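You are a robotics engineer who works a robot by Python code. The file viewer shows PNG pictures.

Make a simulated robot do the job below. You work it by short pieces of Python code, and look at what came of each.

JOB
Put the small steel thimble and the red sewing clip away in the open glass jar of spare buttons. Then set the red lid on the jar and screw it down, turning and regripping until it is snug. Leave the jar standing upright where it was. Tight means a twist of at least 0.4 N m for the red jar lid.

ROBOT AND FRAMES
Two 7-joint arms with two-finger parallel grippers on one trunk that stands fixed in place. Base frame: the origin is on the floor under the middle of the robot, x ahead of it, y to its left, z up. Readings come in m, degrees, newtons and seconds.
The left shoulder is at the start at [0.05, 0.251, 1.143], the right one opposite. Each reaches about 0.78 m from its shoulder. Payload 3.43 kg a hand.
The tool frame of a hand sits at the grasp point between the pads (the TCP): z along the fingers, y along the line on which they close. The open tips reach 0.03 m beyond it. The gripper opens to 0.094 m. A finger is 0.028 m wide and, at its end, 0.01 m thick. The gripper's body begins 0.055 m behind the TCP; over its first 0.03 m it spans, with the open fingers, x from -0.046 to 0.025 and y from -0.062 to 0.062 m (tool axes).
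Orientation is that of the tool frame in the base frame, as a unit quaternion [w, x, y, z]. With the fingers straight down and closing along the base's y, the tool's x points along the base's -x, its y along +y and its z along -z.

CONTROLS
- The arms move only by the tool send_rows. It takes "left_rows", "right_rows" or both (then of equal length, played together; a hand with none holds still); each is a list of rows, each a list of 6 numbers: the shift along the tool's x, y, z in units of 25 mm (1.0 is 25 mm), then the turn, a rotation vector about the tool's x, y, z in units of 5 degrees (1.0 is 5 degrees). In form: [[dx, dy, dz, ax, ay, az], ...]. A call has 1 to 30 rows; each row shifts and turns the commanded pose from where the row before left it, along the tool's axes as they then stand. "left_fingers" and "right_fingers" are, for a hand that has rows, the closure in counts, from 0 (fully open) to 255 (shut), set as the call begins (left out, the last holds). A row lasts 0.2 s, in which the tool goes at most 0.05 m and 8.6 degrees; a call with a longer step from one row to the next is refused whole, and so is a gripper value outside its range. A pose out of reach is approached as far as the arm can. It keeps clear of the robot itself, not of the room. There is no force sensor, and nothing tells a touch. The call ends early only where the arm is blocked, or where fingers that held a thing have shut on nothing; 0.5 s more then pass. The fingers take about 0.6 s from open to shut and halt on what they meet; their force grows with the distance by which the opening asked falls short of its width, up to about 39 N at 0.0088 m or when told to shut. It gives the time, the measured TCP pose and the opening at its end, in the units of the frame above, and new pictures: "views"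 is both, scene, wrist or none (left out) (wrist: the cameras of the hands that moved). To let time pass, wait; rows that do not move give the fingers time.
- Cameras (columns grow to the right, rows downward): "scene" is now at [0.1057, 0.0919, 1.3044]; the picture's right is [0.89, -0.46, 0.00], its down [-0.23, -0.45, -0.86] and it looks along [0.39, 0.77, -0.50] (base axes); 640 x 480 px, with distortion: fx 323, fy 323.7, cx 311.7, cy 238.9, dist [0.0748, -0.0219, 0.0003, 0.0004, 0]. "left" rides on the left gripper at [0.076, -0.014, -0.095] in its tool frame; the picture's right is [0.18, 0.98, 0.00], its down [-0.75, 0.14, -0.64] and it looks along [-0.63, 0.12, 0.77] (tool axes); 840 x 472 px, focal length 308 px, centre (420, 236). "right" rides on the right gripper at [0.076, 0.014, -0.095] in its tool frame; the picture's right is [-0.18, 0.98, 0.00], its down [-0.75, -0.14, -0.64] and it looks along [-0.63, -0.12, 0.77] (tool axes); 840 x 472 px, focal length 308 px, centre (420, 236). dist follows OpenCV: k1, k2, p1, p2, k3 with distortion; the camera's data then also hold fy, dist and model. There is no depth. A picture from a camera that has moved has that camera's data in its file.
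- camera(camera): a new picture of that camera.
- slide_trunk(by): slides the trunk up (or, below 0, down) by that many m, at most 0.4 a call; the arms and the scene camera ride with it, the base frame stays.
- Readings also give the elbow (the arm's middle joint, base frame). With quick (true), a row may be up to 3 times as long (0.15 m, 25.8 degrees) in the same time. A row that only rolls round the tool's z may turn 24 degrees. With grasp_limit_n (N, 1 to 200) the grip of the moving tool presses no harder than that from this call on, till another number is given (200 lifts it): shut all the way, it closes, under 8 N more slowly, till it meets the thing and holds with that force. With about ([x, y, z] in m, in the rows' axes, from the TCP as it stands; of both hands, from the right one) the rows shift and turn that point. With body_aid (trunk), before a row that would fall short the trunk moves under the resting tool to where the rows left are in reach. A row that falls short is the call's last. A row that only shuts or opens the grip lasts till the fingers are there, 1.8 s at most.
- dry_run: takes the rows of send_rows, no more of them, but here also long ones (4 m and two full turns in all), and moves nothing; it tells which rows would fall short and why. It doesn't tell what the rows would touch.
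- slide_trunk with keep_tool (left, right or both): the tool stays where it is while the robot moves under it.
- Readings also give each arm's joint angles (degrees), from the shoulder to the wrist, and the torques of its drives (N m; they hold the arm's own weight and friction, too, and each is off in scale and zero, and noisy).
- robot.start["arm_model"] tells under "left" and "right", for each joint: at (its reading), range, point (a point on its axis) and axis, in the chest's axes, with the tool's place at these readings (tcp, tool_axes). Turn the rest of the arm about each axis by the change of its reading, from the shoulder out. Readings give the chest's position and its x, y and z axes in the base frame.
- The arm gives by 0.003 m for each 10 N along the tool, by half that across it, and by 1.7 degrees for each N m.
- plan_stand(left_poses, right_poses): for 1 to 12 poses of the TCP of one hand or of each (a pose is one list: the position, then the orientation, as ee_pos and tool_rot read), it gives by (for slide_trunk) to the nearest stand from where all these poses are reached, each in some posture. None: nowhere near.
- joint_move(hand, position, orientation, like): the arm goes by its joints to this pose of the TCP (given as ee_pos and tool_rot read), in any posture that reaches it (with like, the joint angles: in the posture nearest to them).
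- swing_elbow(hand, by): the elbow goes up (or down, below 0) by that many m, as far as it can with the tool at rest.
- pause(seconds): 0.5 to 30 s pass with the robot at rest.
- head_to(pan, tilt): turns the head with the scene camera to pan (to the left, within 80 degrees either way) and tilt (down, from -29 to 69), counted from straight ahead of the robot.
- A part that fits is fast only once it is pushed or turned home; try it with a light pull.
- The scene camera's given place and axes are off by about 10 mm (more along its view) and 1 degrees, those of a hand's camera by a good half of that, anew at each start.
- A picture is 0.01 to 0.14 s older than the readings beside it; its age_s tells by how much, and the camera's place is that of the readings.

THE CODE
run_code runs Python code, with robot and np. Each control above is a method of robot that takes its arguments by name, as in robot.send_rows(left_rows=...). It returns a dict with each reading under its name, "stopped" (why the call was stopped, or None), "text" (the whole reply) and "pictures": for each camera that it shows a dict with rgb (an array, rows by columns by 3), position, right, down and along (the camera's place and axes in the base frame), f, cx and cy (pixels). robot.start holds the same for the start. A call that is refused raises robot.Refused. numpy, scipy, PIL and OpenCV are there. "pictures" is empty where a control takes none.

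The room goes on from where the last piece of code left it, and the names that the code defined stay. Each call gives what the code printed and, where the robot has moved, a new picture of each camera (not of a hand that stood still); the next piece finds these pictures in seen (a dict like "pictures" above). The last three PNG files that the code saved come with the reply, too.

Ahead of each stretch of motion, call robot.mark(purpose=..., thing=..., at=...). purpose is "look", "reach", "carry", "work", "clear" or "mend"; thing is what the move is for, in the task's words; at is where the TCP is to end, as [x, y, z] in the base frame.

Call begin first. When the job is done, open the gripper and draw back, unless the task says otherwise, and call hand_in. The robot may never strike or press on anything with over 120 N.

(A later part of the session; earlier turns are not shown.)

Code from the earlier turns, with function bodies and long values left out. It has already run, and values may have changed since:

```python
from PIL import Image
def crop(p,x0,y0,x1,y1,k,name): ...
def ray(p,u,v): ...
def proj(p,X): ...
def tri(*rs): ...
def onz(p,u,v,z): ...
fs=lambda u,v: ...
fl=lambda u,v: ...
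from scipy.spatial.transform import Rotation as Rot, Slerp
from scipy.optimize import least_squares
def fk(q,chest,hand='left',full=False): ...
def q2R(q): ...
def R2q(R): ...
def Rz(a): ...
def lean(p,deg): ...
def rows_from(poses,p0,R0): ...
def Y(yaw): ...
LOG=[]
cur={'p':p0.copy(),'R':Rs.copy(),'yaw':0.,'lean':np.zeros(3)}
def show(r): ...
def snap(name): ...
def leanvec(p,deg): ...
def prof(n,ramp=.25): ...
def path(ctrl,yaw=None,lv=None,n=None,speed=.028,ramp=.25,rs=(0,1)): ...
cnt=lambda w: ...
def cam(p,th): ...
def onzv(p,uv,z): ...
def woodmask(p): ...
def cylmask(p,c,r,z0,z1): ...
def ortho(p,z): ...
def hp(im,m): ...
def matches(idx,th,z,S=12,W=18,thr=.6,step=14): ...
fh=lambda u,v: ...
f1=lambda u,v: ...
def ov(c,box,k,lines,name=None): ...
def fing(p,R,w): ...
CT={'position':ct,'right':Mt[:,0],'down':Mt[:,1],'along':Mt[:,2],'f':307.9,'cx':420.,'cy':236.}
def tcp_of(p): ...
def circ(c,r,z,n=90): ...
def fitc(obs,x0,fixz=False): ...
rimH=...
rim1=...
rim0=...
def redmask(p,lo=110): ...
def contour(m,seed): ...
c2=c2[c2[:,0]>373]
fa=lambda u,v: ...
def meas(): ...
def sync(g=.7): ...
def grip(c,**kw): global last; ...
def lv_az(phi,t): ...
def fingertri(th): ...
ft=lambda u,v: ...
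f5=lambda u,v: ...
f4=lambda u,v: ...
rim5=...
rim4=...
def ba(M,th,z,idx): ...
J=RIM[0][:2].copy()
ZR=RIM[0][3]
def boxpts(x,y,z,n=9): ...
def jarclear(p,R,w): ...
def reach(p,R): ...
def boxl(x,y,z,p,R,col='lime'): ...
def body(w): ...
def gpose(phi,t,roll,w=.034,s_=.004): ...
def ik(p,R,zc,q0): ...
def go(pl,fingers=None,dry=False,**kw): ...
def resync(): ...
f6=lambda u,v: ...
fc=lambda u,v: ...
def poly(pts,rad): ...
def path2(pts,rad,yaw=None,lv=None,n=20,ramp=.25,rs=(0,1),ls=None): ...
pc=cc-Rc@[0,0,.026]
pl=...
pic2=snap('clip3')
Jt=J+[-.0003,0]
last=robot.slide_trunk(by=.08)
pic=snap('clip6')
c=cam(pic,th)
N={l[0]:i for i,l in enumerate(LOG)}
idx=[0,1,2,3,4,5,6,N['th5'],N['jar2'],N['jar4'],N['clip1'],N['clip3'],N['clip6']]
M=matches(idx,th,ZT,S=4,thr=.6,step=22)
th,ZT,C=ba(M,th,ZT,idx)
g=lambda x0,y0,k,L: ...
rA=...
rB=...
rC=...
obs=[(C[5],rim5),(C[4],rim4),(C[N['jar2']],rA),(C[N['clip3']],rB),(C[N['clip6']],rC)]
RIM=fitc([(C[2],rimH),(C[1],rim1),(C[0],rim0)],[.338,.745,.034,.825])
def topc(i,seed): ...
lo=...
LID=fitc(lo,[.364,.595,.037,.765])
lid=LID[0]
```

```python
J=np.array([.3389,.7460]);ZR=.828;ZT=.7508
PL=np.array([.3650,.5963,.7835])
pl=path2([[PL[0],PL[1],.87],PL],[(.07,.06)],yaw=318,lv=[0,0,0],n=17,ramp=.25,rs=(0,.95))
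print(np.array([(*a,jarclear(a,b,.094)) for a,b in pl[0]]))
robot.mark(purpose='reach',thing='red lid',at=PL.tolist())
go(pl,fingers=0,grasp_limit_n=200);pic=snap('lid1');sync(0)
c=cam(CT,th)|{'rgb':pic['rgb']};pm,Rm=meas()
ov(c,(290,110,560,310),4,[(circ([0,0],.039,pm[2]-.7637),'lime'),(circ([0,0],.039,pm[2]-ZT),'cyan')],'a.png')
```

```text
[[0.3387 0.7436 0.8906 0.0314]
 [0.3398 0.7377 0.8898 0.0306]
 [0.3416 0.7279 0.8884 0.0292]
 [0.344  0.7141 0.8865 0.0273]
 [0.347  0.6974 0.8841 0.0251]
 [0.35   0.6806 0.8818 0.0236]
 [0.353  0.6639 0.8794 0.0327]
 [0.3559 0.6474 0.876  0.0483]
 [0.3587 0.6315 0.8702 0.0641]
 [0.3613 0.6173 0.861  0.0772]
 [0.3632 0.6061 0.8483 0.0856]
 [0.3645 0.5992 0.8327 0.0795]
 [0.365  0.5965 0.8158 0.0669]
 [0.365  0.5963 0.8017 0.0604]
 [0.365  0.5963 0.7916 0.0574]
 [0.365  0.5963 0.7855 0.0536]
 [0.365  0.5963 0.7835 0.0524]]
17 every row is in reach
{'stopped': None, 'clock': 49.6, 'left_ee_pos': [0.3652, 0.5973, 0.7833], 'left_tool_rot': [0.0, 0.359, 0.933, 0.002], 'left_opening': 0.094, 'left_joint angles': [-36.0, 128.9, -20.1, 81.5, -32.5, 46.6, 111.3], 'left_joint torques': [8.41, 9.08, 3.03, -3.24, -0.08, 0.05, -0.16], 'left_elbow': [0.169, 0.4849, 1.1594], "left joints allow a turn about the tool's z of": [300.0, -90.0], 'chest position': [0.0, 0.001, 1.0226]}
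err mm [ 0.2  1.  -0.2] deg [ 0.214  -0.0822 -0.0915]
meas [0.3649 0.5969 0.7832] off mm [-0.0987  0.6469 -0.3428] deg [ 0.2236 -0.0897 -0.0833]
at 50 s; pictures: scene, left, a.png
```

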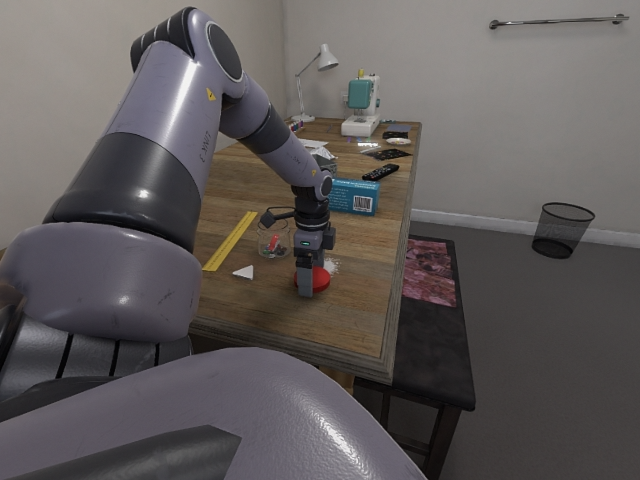

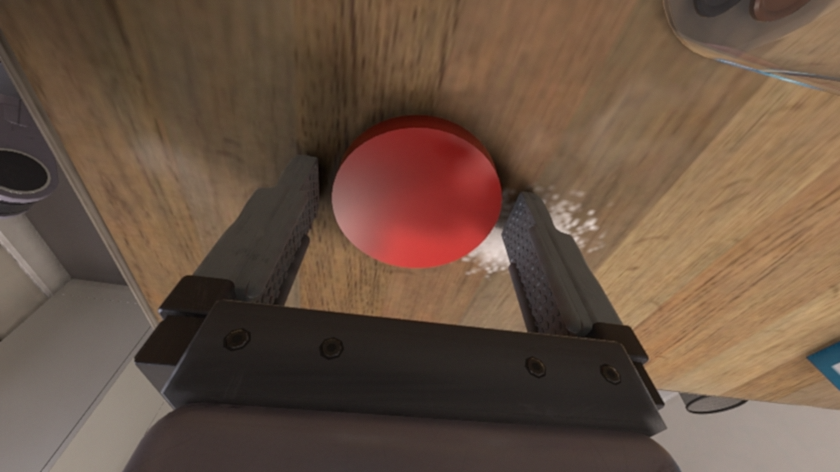

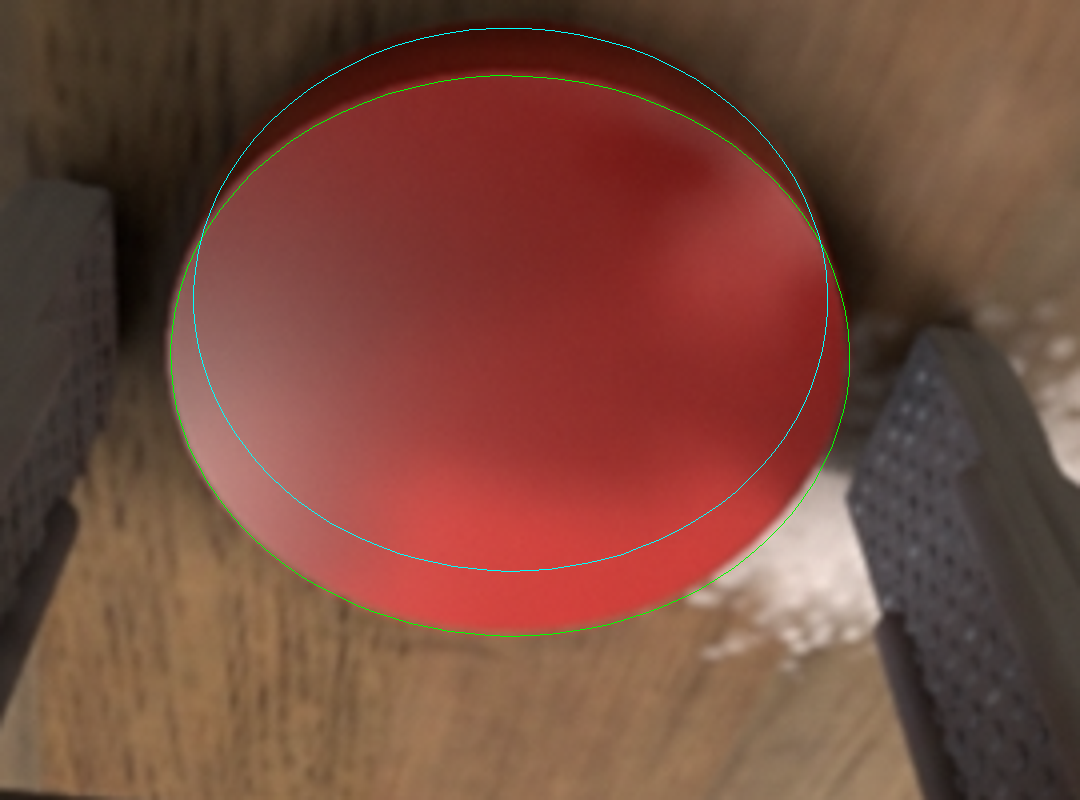

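```python
grip(255,grasp_limit_n=25);pic=snap('lid2')
assert .07<last['left_opening']<.082
sync(.6)
pl=path2([[PL[0],PL[1]+.01,.885],[*J,.874]],[(.06,.06)],yaw=345,n=15,ramp=.3)
print(np.array([(*a,np.linalg.norm(a[:2]-J),reach(a,b)) for a,b in pl[0]]))
robot.mark(purpose='carry',thing='red lid',at=[*J,.853])
go(pl);pic2=snap('lid3');sync(0)
Ls=[(circ([0,0],.039,.0195),'lime'),(circ([0,0],.039,.0324),'cyan')]
ov(cam(CT,th)|{'rgb':pic['rgb']},(290,100,560,300),4,Ls,'a.png')
pm,Rm=meas()
ov(cam(CT,th)|{'rgb':pic2['rgb']},(290,40,560,300),4,Ls+[(circ([0,0],.0355,pm[2]-ZR),'yellow'),(circ([0,0],.039,pm[2]-ZR+.016),'yellow')],'b.png')
crop(robot.camera(camera='scene')['pictures']['scene'],235,180,315,270,10,'c.png')
```

```text
{'stopped': None, 'clock': 50.9, 'left_ee_pos': [0.3652, 0.5973, 0.7831], 'left_tool_rot': [0.0, 0.359, 0.933, 0.002], 'left_opening': 0.0775, 'left_joint angles': [-36.0, 128.9, -20.1, 81.5, -32.5, 46.6, 111.3], 'left_joint torques': [8.97, 9.45, 3.1, -3.25, -0.06, 0.12, -0.18], 'left_elbow': [0.169, 0.4849, 1.1594], "left joints allow a turn about the tool's z of": [300.0, -90.0], 'chest position': [0.0, 0.001, 1.0226]}
meas [0.3649 0.597  0.783 ] off mm [-0.0851  0.6534 -0.4694] deg [ 0.2241 -0.0958 -0.0783]
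[[0.365  0.5969 0.7856 0.1513 0.4701]
 [0.365  0.5976 0.7925 0.1507 0.4699]
 [0.365  0.5987 0.8042 0.1496 0.4699]
 [0.365  0.6002 0.8205 0.1481 0.4704]
 [0.3647 0.6035 0.8413 0.1449 0.4725]
 [0.3635 0.612  0.8604 0.1362 0.4789]
 [0.3609 0.6275 0.8742 0.1206 0.4899]
 [0.3573 0.6472 0.8801 0.1005 0.5036]
 [0.3535 0.6679 0.8801 0.0794 0.5178]
 [0.3496 0.6886 0.8785 0.0584 0.5323]
 [0.3458 0.7093 0.8769 0.0374 0.5471]
 [0.3428 0.7253 0.8756 0.021  0.559 ]
 [0.3406 0.7368 0.8747 0.0093 0.5676]
 [0.3393 0.7437 0.8742 0.0023 0.5728]
 [0.3389 0.746  0.874  0.     0.5745]]
15 every row is in reach
{'stopped': None, 'clock': 54.4, 'left_ee_pos': [0.3384, 0.7441, 0.8736], 'left_tool_rot': [0.0, 0.13, 0.992, -0.001], 'left_opening': 0.0775, 'left_joint angles': [-50.7, 121.0, -15.0, 32.2, -19.3, 78.7, 110.8], 'left_joint torques': [8.85, 9.11, 1.22, -4.51, -0.13, 0.02, -0.15], 'left_elbow': [0.1761, 0.507, 1.1027], "left joints allow a turn about the tool's z of": [290.0, -70.0], 'chest position': [0.0, 0.001, 1.0226]}
err mm [-0.5 -1.9 -0.4] deg [-0.1136  0.0149  0.0681]
meas [0.3381 0.7448 0.8736] off mm [-0.8162 -1.1925 -0.3935] deg [-0.0963  0.0096  0.1071]
at 54 s; pictures: scene, left, a.png, b.png, c.png
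```

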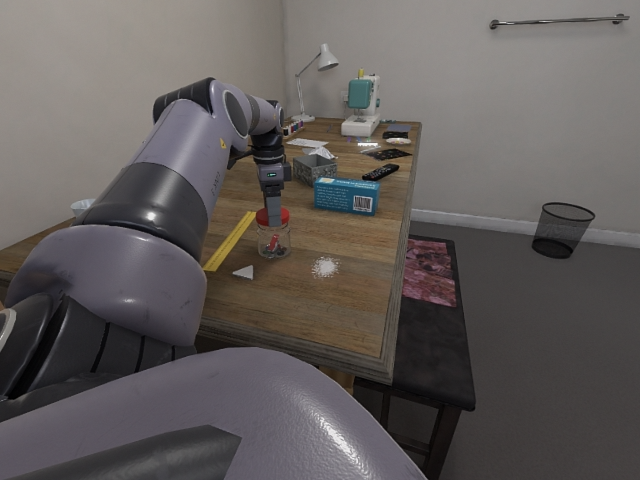

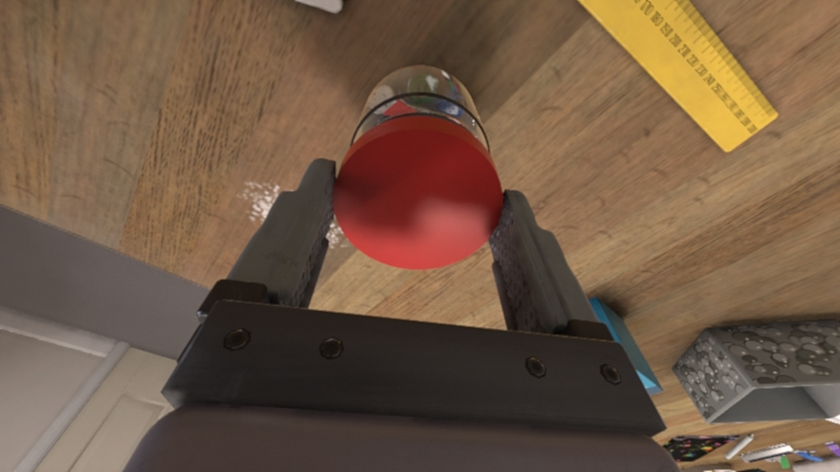

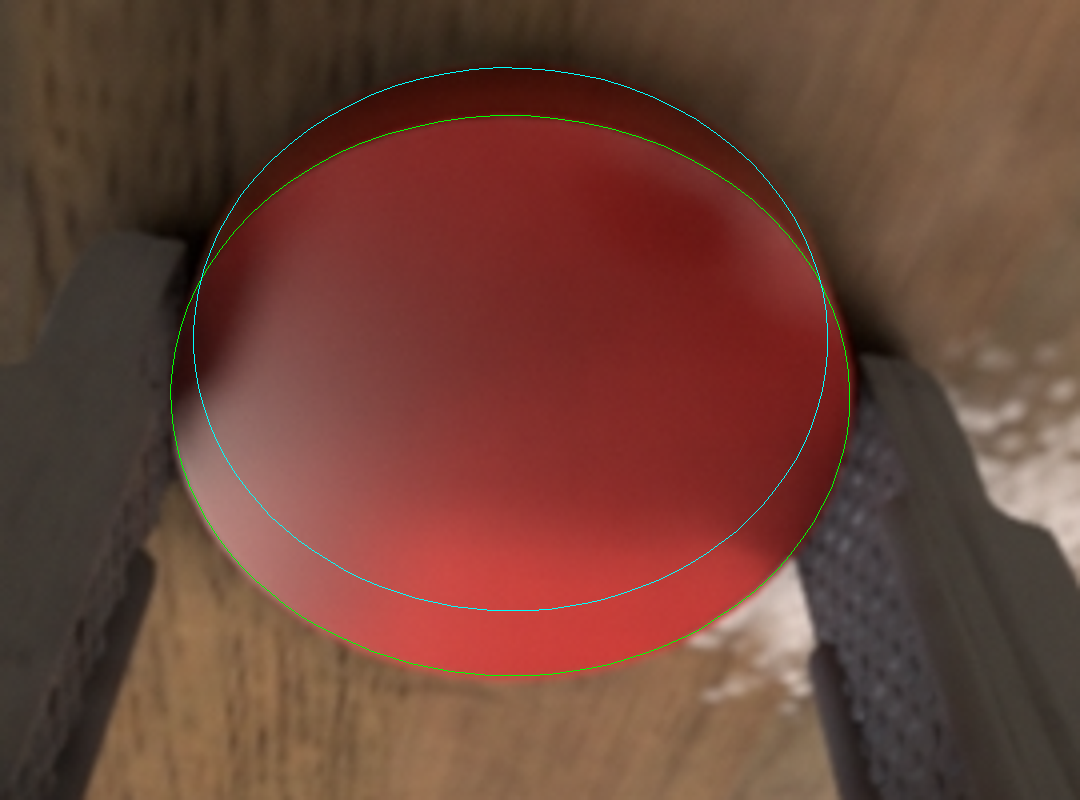

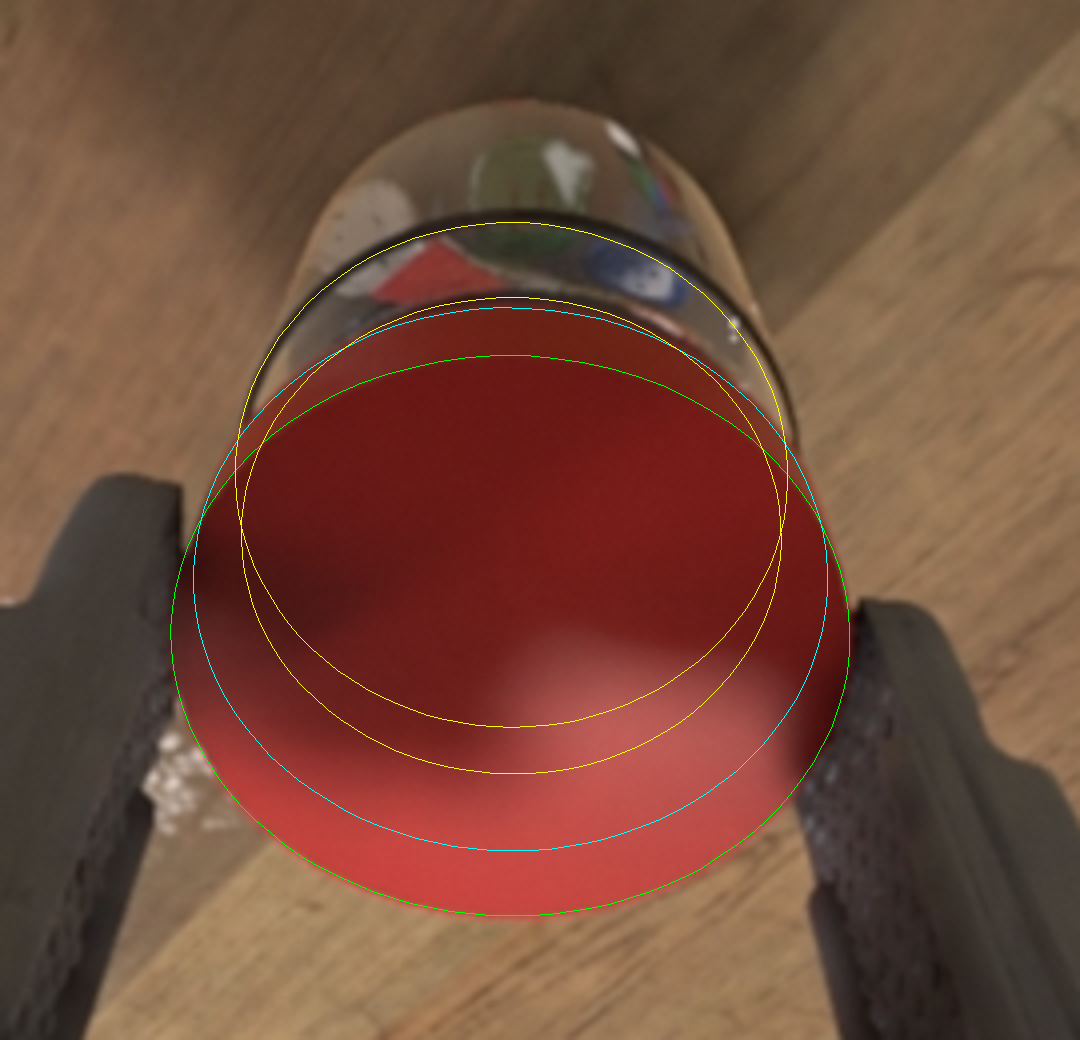

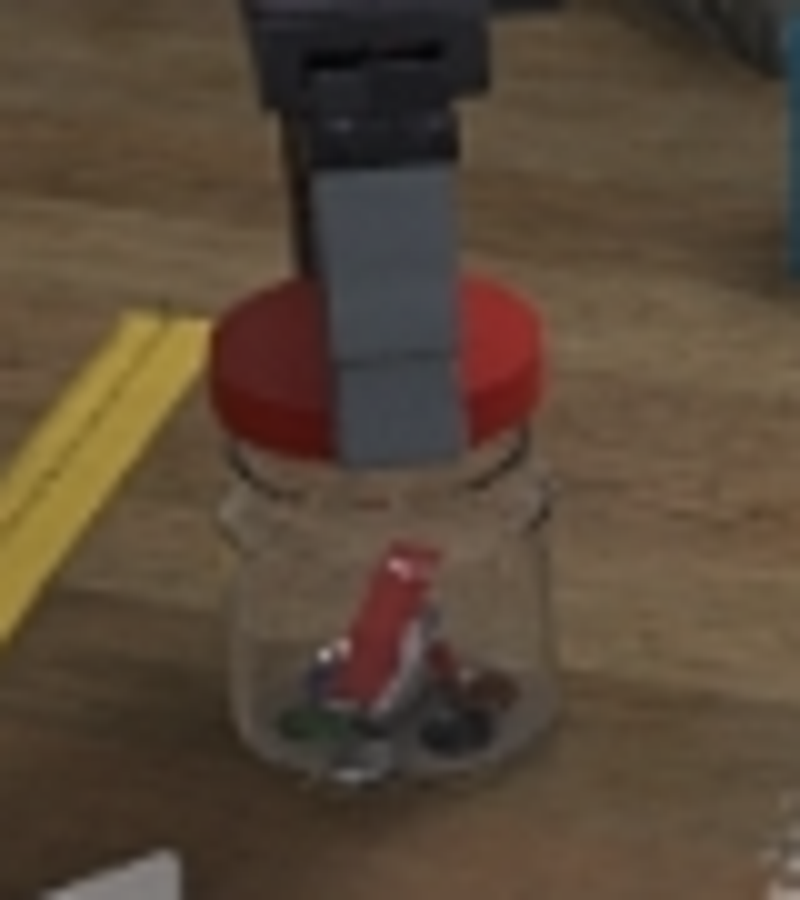

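```python
TQ0=np.array(last['left_joint torques']);TQ0[6]=-.17;TQ0[4]=-.08;TQ0[5]=.04
def wrench():
    X,RT,P,A=fk(last['left_joint angles'],np.array(last['chest position']),full=True)
    Jm=np.hstack([np.cross(A,X-P),A]);d=np.array(last['left_joint torques'])-TQ0
    w=1/np.array([.5,.5,.3,.3,.06,.06,.03]);F=np.linalg.lstsq(Jm*w[:,None],d*w,rcond=None)[0]
    print('hand exerts F',F[:3].round(1),'M',F[3:].round(2),'dq7 torque',round(d[6],2));return F
JC=J+[.0008,0]
go(path([[*JC,.865],[*JC,.8515]],n=7,ramp=.4));pic=snap('lid4');sync(0);wrench()
def look(pic):
    pm,Rm=meas()
    ov(cam(CT,th)|{'rgb':pic['rgb']},(290,50,560,290),4,Ls+[(circ([0,0],.039,pm[2]-ZR+.016),'yellow')],'a.png')
    sc=robot.camera(camera='scene')['pictures']['scene'];SC.append(sc)
    Image.fromarray(np.hstack([ov(q,(243,195,305,268),10,[]) for q in SC[-2:]])).save('b.png')
SC=[seen['scene']];look(pic)
```

```text
7 every row is in reach
{'stopped': None, 'clock': 56.0, 'left_ee_pos': [0.3416, 0.7442, 0.8598], 'left_tool_rot': [-0.001, 0.129, 0.992, 0.005], 'left_opening': 0.0775, 'left_joint angles': [-53.8, 120.7, -13.6, 32.3, -18.6, 76.5, 110.9], 'left_joint torques': [4.92, 5.78, 1.45, -0.58, 0.33, -0.5, -0.18], 'left_elbow': [0.1813, 0.5099, 1.0938], "left joints allow a turn about the tool's z of": [290.0, -70.0], 'chest position': [-0.0012, -0.0016, 1.0224]}
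err mm [ 1.9 -1.8  8.3] deg [0.5828 0.0388 0.1816]
meas [0.3404 0.744  0.8588] off mm [ 0.692  -1.9787  7.2777] deg [0.577  0.0419 0.1651]
hand exerts F [  2.7  -0.4 -15.7] M [ 0.29 -0.14 -0.01] dq7 torque -0.01
at 56 s; pictures: scene, left, a.png, b.png
```

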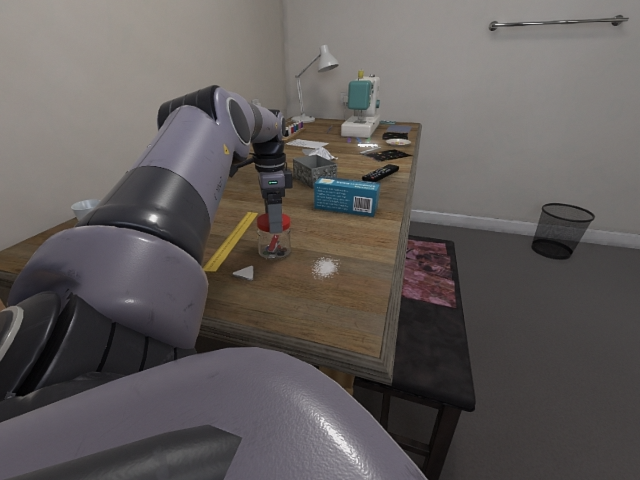

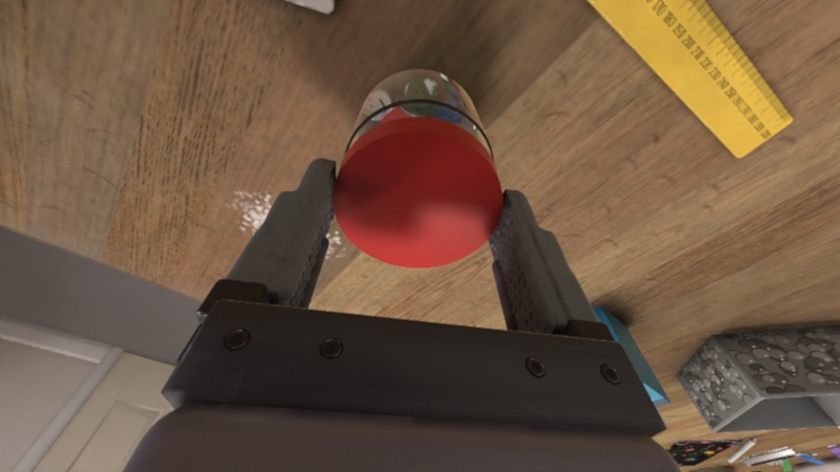

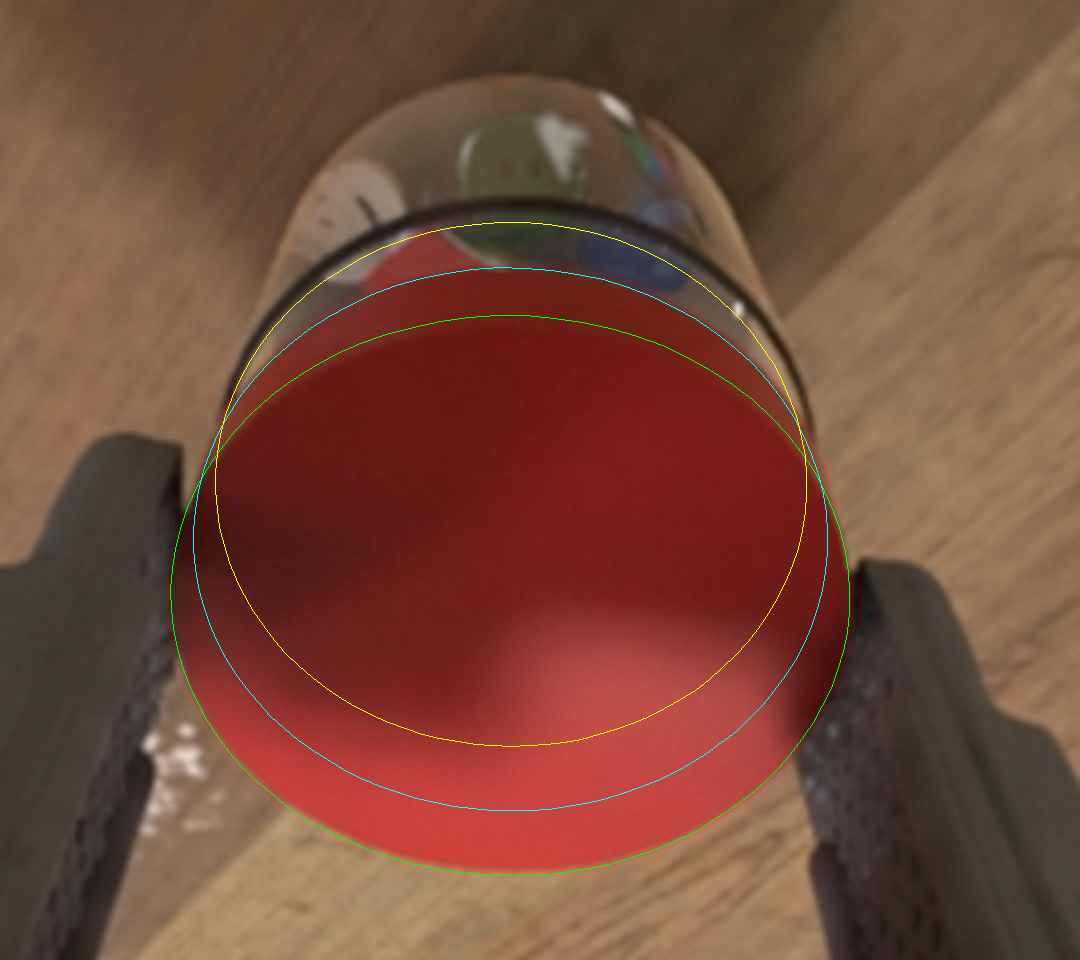

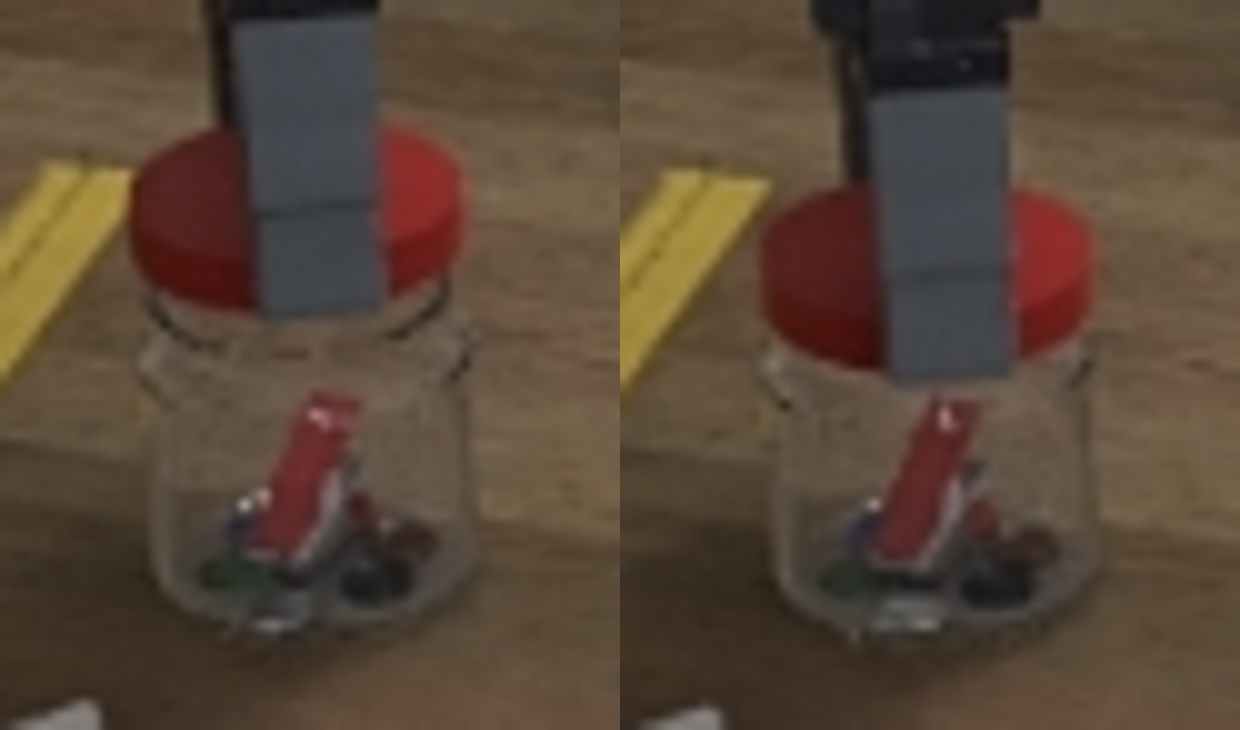

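```python
from scipy.ndimage import map_coordinates,gaussian_filter
N={l[0]:i for i,l in enumerate(LOG)}
idx=[0,1,2,4,5,6,N['jar2'],N['jar4'],N['clip3'],N['clip6'],N['lid1'],N['lid3'],N['lid4']];M=matches(idx,th,ZT,S=5,thr=.6,step=22);th,ZT_,C=ba(M,th,ZT,idx)
def ring(c,cen,r,z,span=68,w=6):
    a0=np.arctan2(*(c['position'][:2]-cen)[::-1]);A=a0+np.radians(np.linspace(-span,span,60))
    P=lambda rr:np.stack([cen[0]+rr*np.cos(A),cen[1]+rr*np.sin(A),np.full(len(A),z)],-1)
    uv=proj(c,P(r));t=np.gradient(uv,axis=0);n=np.stack([t[:,1],-t[:,0]],-1);n/=np.linalg.norm(n,axis=1)[:,None]
    G=gaussian_filter(c['rgb'].astype(float).max(-1),.7);s_=np.arange(-w,w,.1);o=[]
    for p,d in zip(uv,n):
        q=p+s_[:,None]*d;v=map_coordinates(G,[q[:,1],q[:,0]],order=3);o.append(q[v.argmin()])
    return np.array(o)
for k in('jar2','clip3','clip6','jar4','lid3','lid4'):
    c=C[N[k]];uv=ring(c,J,.0395,ZR-.018)
    f=fitc([(c,uv)],[*J,.0395,ZR-.018],True)
    o=least_squares(lambda x:np.linalg.norm(onzv(c,uv,ZR-.018)[:,:2]-x,axis=1)-.0398,J,loss='soft_l1',f_scale=.0003)
    Mc=np.array([c['right'],c['down'],c['along']]).T;cT=cam(CT,th);R=Mc@np.array([cT['right'],cT['down'],cT['along']]);p=c['position']-R@cT['position']
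    print(k,f,o.x,'tcp',p,'z',R[:,2],'jar in tool',R.T@(np.r_[o.x,ZR]-p))
Image.fromarray(np.vstack([(np.clip(ov(LOG[N[k]][1],(320,85,520,185),6,[]).astype(float)*1.8,0,255)).astype(np.uint8) for k in('lid3','lid4')])).save('a.png')
```

```text
th mm [ 0.4326 -3.6866 -5.7169] deg [-0.5842  0.1174 -0.0115] z 0.7505245085197256 sd [0.2296 0.4453 0.5692 0.4599 0.7413 0.9275 0.7289]
jar2 (array([0.3377, 0.7438, 0.0399, 0.81  ]), 0.06) [0.3378 0.744 ] tcp [0.3384 0.744  0.8747] z [ 0.0289  0.0414 -0.9987] jar in tool [-0.0027 -0.0005  0.0466]
clip3 (array([0.3375, 0.7441, 0.0398, 0.81  ]), 0.08) [0.3376 0.7442] tcp [0.339  0.7435 0.8825] z [ 0.0359  0.0539 -0.9979] jar in tool [-0.004  -0.0006  0.0543]
clip6 (array([0.3375, 0.7441, 0.0398, 0.81  ]), 0.07) [0.3375 0.7441] tcp [0.3386 0.7449 0.89  ] z [ 0.0089  0.0095 -0.9999] jar in tool [-0.0021 -0.      0.062 ]
jar4 (array([0.3378, 0.744 , 0.0397, 0.81  ]), 0.29) [0.3378 0.7439] tcp [0.3389 0.7464 0.8007] z [ 0.0124  0.0173 -0.9998] jar in tool [-0.0022  0.0005 -0.0274]
lid3 (array([0.3397, 0.7449, 0.0398, 0.81  ]), 0.05) [0.3397 0.7449] tcp [0.3381 0.7442 0.874 ] z [ 0.0004 -0.0013 -1.    ] jar in tool [-0.0013  0.0011  0.046 ]
lid4 (array([0.3398, 0.7449, 0.0398, 0.81  ]), 0.06) [0.3398 0.7449] tcp [0.3393 0.744  0.8596] z [ 0.      0.0092 -1.    ] jar in tool [-0.0003  0.0007  0.0317]
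at 56 s; pictures: a.png
```

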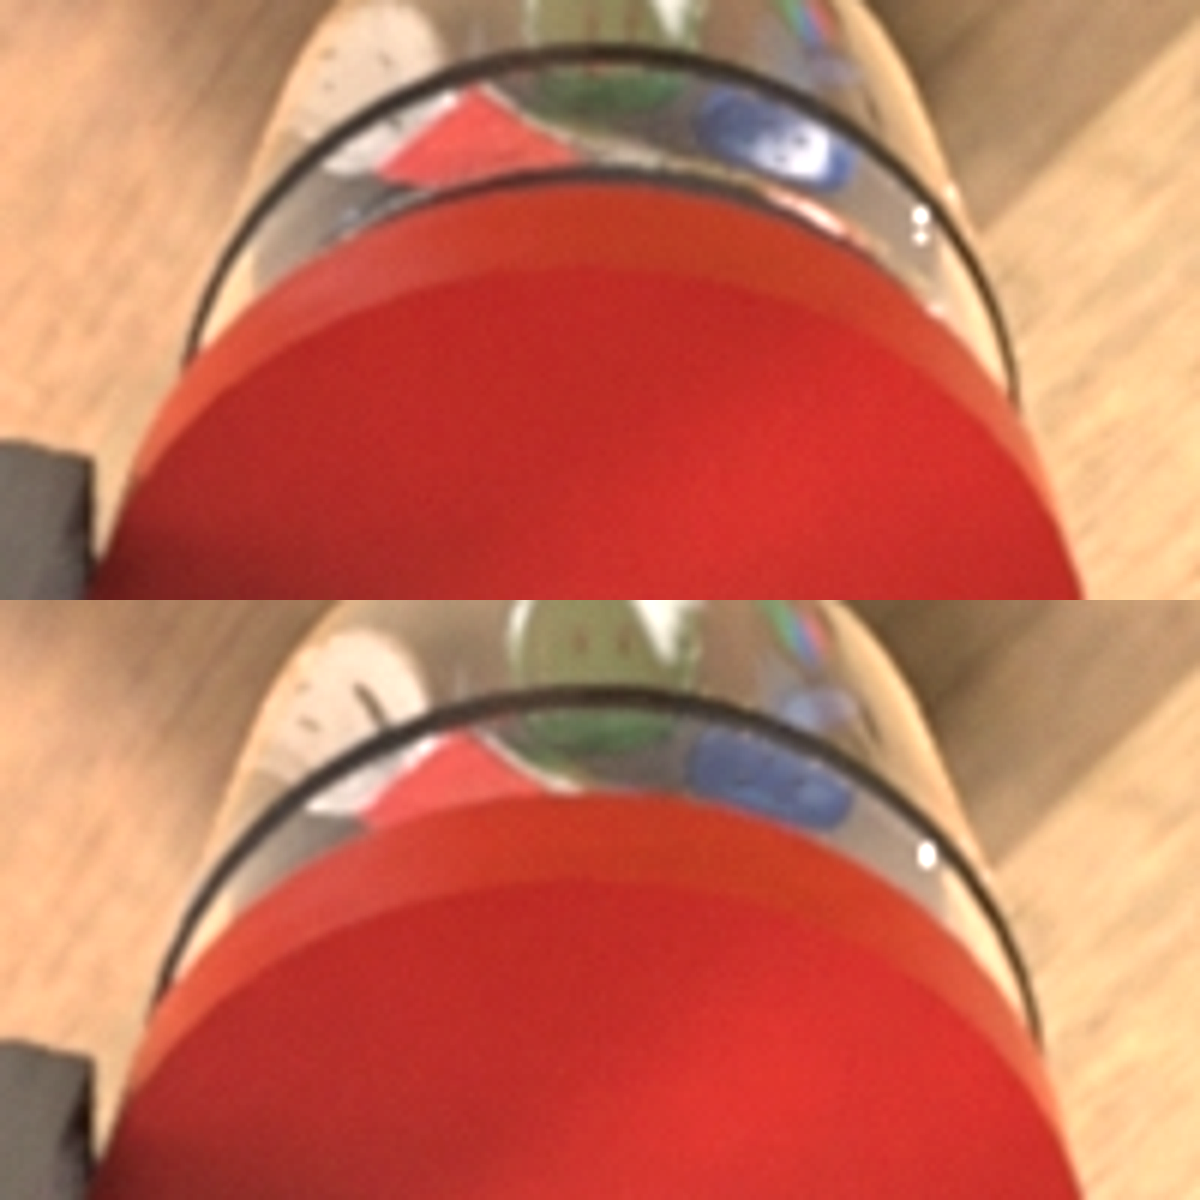

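```python
def lidpts(x,A,dz):
    R=Rot.from_rotvec([x[3],x[4],0]).as_matrix()
    return np.stack([.039*np.cos(A),.039*np.sin(A),np.full(len(A),dz)],-1)@R.T+x[:3]
def fitlid(rgb,x=None,H=.0129,name=None):
    c=cam(CT,th)|{'rgb':rgb};x=np.array([0,0,.0195,0,0]) if x is None else x.copy()
    G=[gaussian_filter(np.sqrt(rgb[...,k].astype(float)),.6) for k in range(3)]
    arcs=[(np.radians(np.r_[np.linspace(-50,50,25),np.linspace(115,245,35)]),0),(np.radians(np.linspace(-55,55,30)),H)]
    for w in(3.5,2):
        E=[]
        for A,dz in arcs:
            uv=proj(c,lidpts(x,A,dz));t=proj(c,lidpts(x,A+.01,dz))-uv;n=np.stack([t[:,1],-t[:,0]],-1);n/=np.linalg.norm(n,axis=1)[:,None];s_=np.arange(-w,w,.1);o=[]
            for p,d in zip(uv,n):
                q=p+s_[:,None]*d;v=sum(np.gradient(map_coordinates(g_,[q[:,1],q[:,0]],order=3,prefilter=False)**2)**2 for g_ in G);o.append(q[v.argmax()])
            E.append((np.array(o),n))
        o=least_squares(lambda x:np.concatenate([((proj(c,lidpts(x,A,dz))-e)*n).sum(1) for (A,dz),(e,n) in zip(arcs,E)]),x,loss='soft_l1',f_scale=.3,x_scale=.001);x=o.x
    print('lid top centre mm',x[:3]*1000,'tilt deg',np.degrees(x[3:]),'bottom centre',lidpts(x,np.array([0,np.pi]),H).mean(0)*1000,'rms',o.fun.std().round(2));return x
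for k in('lid1','lid2','lid3','lid4'): xl=fitlid(LOG[N[k]][1]['rgb'])
ob=[(C[N[k]],ring(C[N[k]],J,.0395,ZR-.018)) for k in('jar2','clip3','clip6','lid3','lid4')];RG_=fitc(ob,[*J,.0395,ZR-.016]);print(RG_)
```

```text
lid top centre mm [ 0.0789 -0.4578 18.9026] tilt deg [0.2198 0.9461] bottom centre [ 0.2919 -0.5073 31.8008] rms 0.42
lid top centre mm [ 0.0414 -0.0489 17.809 ] tilt deg [0.0674 0.9062] bottom centre [ 0.2454 -0.0641 30.7074] rms 0.38
lid top centre mm [ 0.1601 -0.0798 17.5634] tilt deg [-0.4214  1.3958] bottom centre [ 0.4743  0.0151 30.4592] rms 0.67
lid top centre mm [-0.2398 -0.0932 17.8502] tilt deg [-0.1849  3.1376] bottom centre [ 0.4663 -0.0516 30.7307] rms 0.42
(array([0.3383, 0.7451, 0.0392, 0.8127]), 0.07)
at 56 s; pictures: none, as the robot has not moved
```

```python
def seq(L): return [(np.array(p,float),Rot.from_rotvec(cur['lean']).as_matrix()@Y(y)) for p,y in L],L[-1][1],cur['lean']
robot.mark(purpose='carry',thing='red lid',at=[*J,.853])
a=JC.copy();JC=a+[-.0016,0]
go(seq([([*a,.8545],345),([*a,.858],345),([*(a+[-.0005,0]),.8602],345),([*JC,.8605],345),([*JC,.860],345),([*JC,.858],345),([*JC,.856],345),([*JC,.8545],345)]))
pic=snap('lid5');sync(0);wrench();look(pic);xl=fitlid(pic['rgb'])
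```

```text
8 every row is in reach
{'stopped': None, 'clock': 57.7, 'left_ee_pos': [0.3388, 0.7452, 0.8602], 'left_tool_rot': [-0.001, 0.129, 0.992, 0.001], 'left_opening': 0.0777, 'left_joint angles': [-53.6, 120.4, -13.6, 31.9, -18.5, 77.2, 110.6], 'left_joint torques': [6.34, 7.41, 1.22, -3.59, -0.09, -0.27, -0.2], 'left_elbow': [0.181, 0.511, 1.0958], "left joints allow a turn about the tool's z of": [290.0, -70.0], 'chest position': [-0.0008, 0.0, 1.0222]}
err mm [ 0.7 -0.8  5.7] deg [0.1285 0.0986 0.1816]
meas [0.3384 0.7452 0.8594] off mm [ 0.3429 -0.8408  4.9328] deg [0.0835 0.0524 0.2196]
hand exerts F [13.9 19.9 -8.2] M [-3.52  2.46 -0.03] dq7 torque -0.03
lid top centre mm [-0.3696  0.3539 20.0293] tilt deg [0.0851 1.2004] bottom centre [-0.0994  0.3347 32.9265] rms 1.21
at 58 s; pictures: scene, a.png, b.png
```

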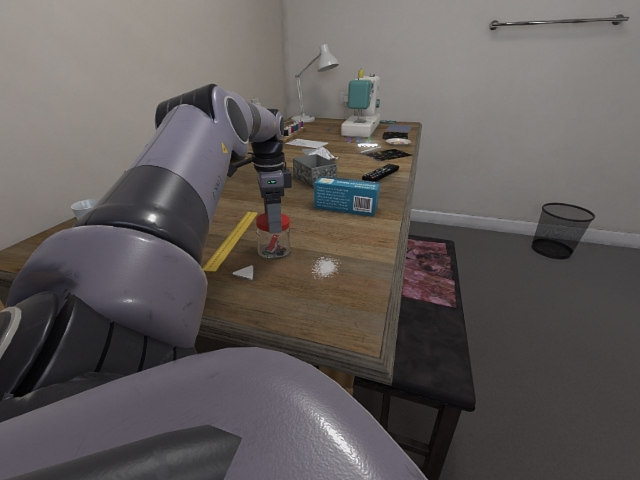

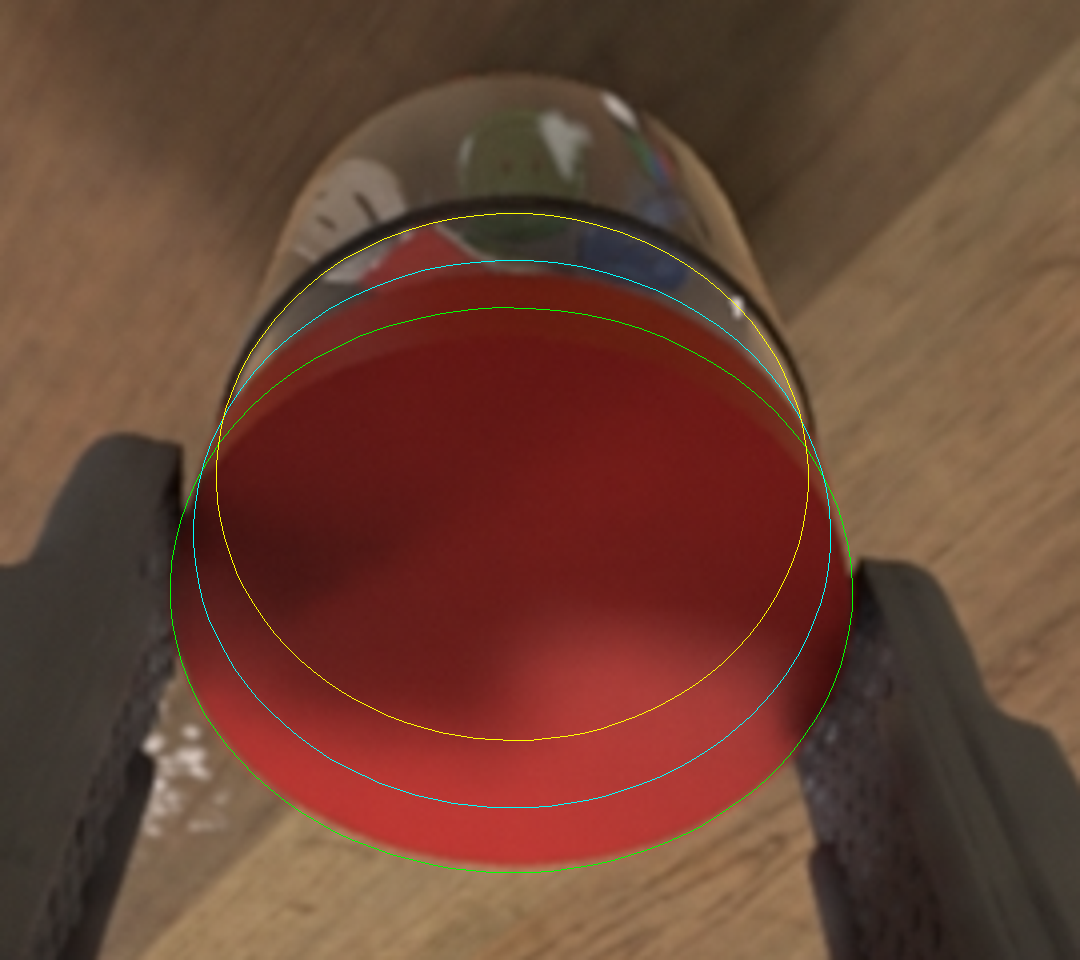

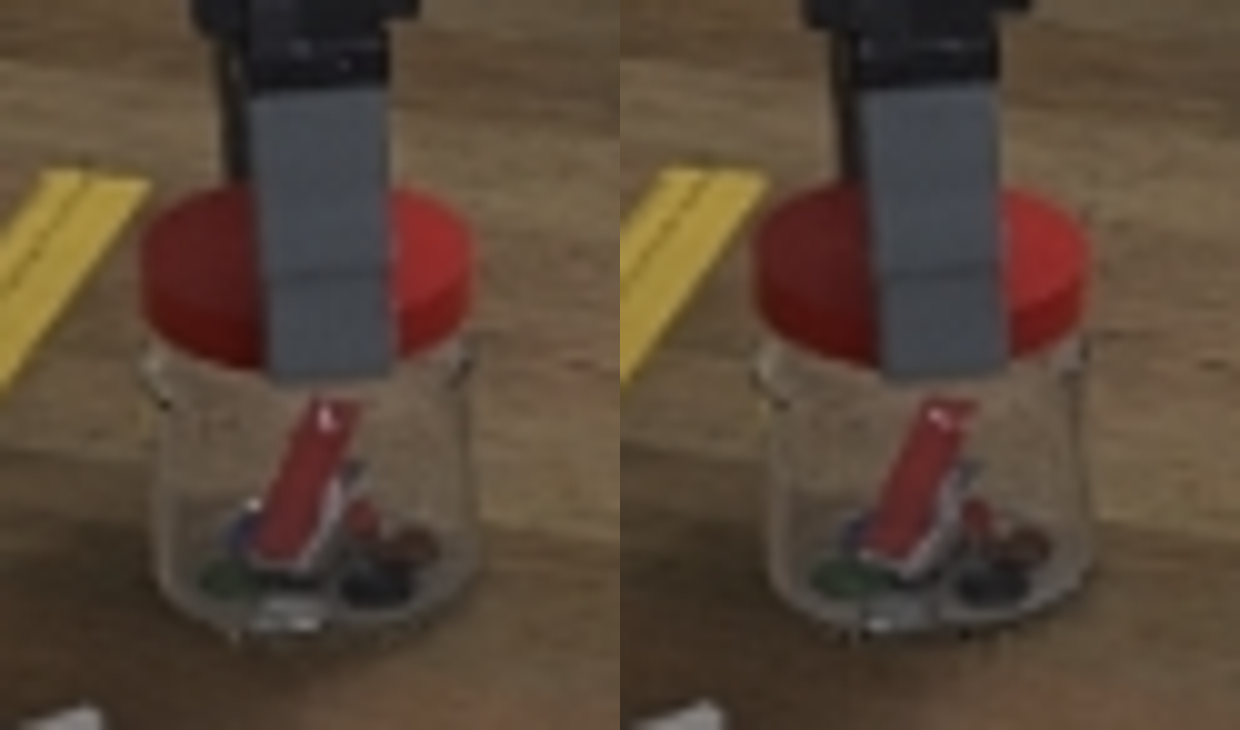

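```python
N={l[0]:i for i,l in enumerate(LOG)}
idx=[0,1,2,4,5,N['jar2'],N['clip3'],N['clip6'],N['lid1'],N['lid3'],N['lid4'],N['lid5']];M=matches(idx,th,ZT,S=5,thr=.6,step=22);th_,ZT_,C=ba(M,th,ZT,idx)
def jarpos(k,th_):
    c=C[N[k]];uv=ring(c,J,.0392,.8127)
    o=least_squares(lambda x:np.linalg.norm(onzv(c,uv,ZT_+.0622)[:,:2]-x,axis=1)-.0392,J,loss='soft_l1',f_scale=.0003)
    Mc=np.array([c['right'],c['down'],c['along']]).T;cT=cam(CT,th_);R=Mc@np.array([cT['right'],cT['down'],cT['along']]);p=c['position']-R@cT['position']
    print(k,o.x,'tcp',p,'z',R[:,2],'jar in tool',R.T@(np.r_[o.x,ZR]-p))
for k in('clip6','lid3','lid4','lid5'): jarpos(k,th_)
for k in('lid1','lid2','lid3','lid4','lid5'):
    xl=fitlid(LOG[N[k]][1]['rgb'],x=np.array([0,0,.018,0,{'lid4':.055,'lid5':.07}.get(k,.015)]))
B=lambda k,box,z:(np.clip(ov(LOG[N[k]][1],box,z,[]).astype(float)*1.6,0,255)).astype(np.uint8)
Image.fromarray(np.hstack([B(k,(390,55,450,280),5) for k in('lid2','lid3','lid4','lid5')])).save('a.png')
ims=[robot.camera(camera='scene')['pictures']['scene']['rgb'].astype(float) for _ in range(3)]
crop({'rgb':np.clip(np.mean(ims,0)*1.6,0,255).astype(np.uint8)},248,200,300,265,16,'b.png')
```

```text
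th mm [ 0.5087 -3.5291 -5.777 ] deg [-0.5987  0.1002  0.0093] z 0.7508891001144925 sd [0.2201 0.5065 0.6324 0.4706 0.7716 0.9162 0.817 ]
clip6 [0.3383 0.7449] tcp [0.3386 0.7448 0.8901] z [ 0.0091  0.0097 -0.9999] jar in tool [-0.0009 -0.0002  0.0621]
lid3 [0.3384 0.7448] tcp [0.3381 0.744  0.874 ] z [ 0.0001 -0.0013 -1.    ] jar in tool [-0.      0.0009  0.046 ]
lid4 [0.3384 0.7449] tcp [0.3393 0.7438 0.8597] z [-0.      0.0092 -1.    ] jar in tool [0.001  0.0005 0.0317]
lid5 [0.3371 0.7448] tcp [0.338  0.7441 0.8597] z [ 0.0014  0.0018 -1.    ] jar in tool [0.0011 0.0004 0.0317]
lid top centre mm [ 0.0698 -0.4574 18.9143] tilt deg [0.1957 0.9359] bottom centre [ 0.2805 -0.5014 31.8125] rms 0.43
lid top centre mm [ 0.0508 -0.0443 17.7931] tilt deg [0.0693 0.9143] bottom centre [ 0.2566 -0.0599 30.6914] rms 0.38
lid top centre mm [ 0.2479 -0.055  17.4112] tilt deg [-0.42   1.498] bottom centre [ 0.5851  0.0395 30.3064] rms 0.73
lid top centre mm [-0.1948 -0.1035 17.7724] tilt deg [-0.1743  3.1973] bottom centre [ 0.5247 -0.0643 30.6522] rms 0.51
lid top centre mm [-0.4514 -0.0947 17.597 ] tilt deg [-0.2594  5.4712] bottom centre [ 0.7785 -0.0364 30.4381] rms 0.51
at 58 s; pictures: a.png, b.png
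```

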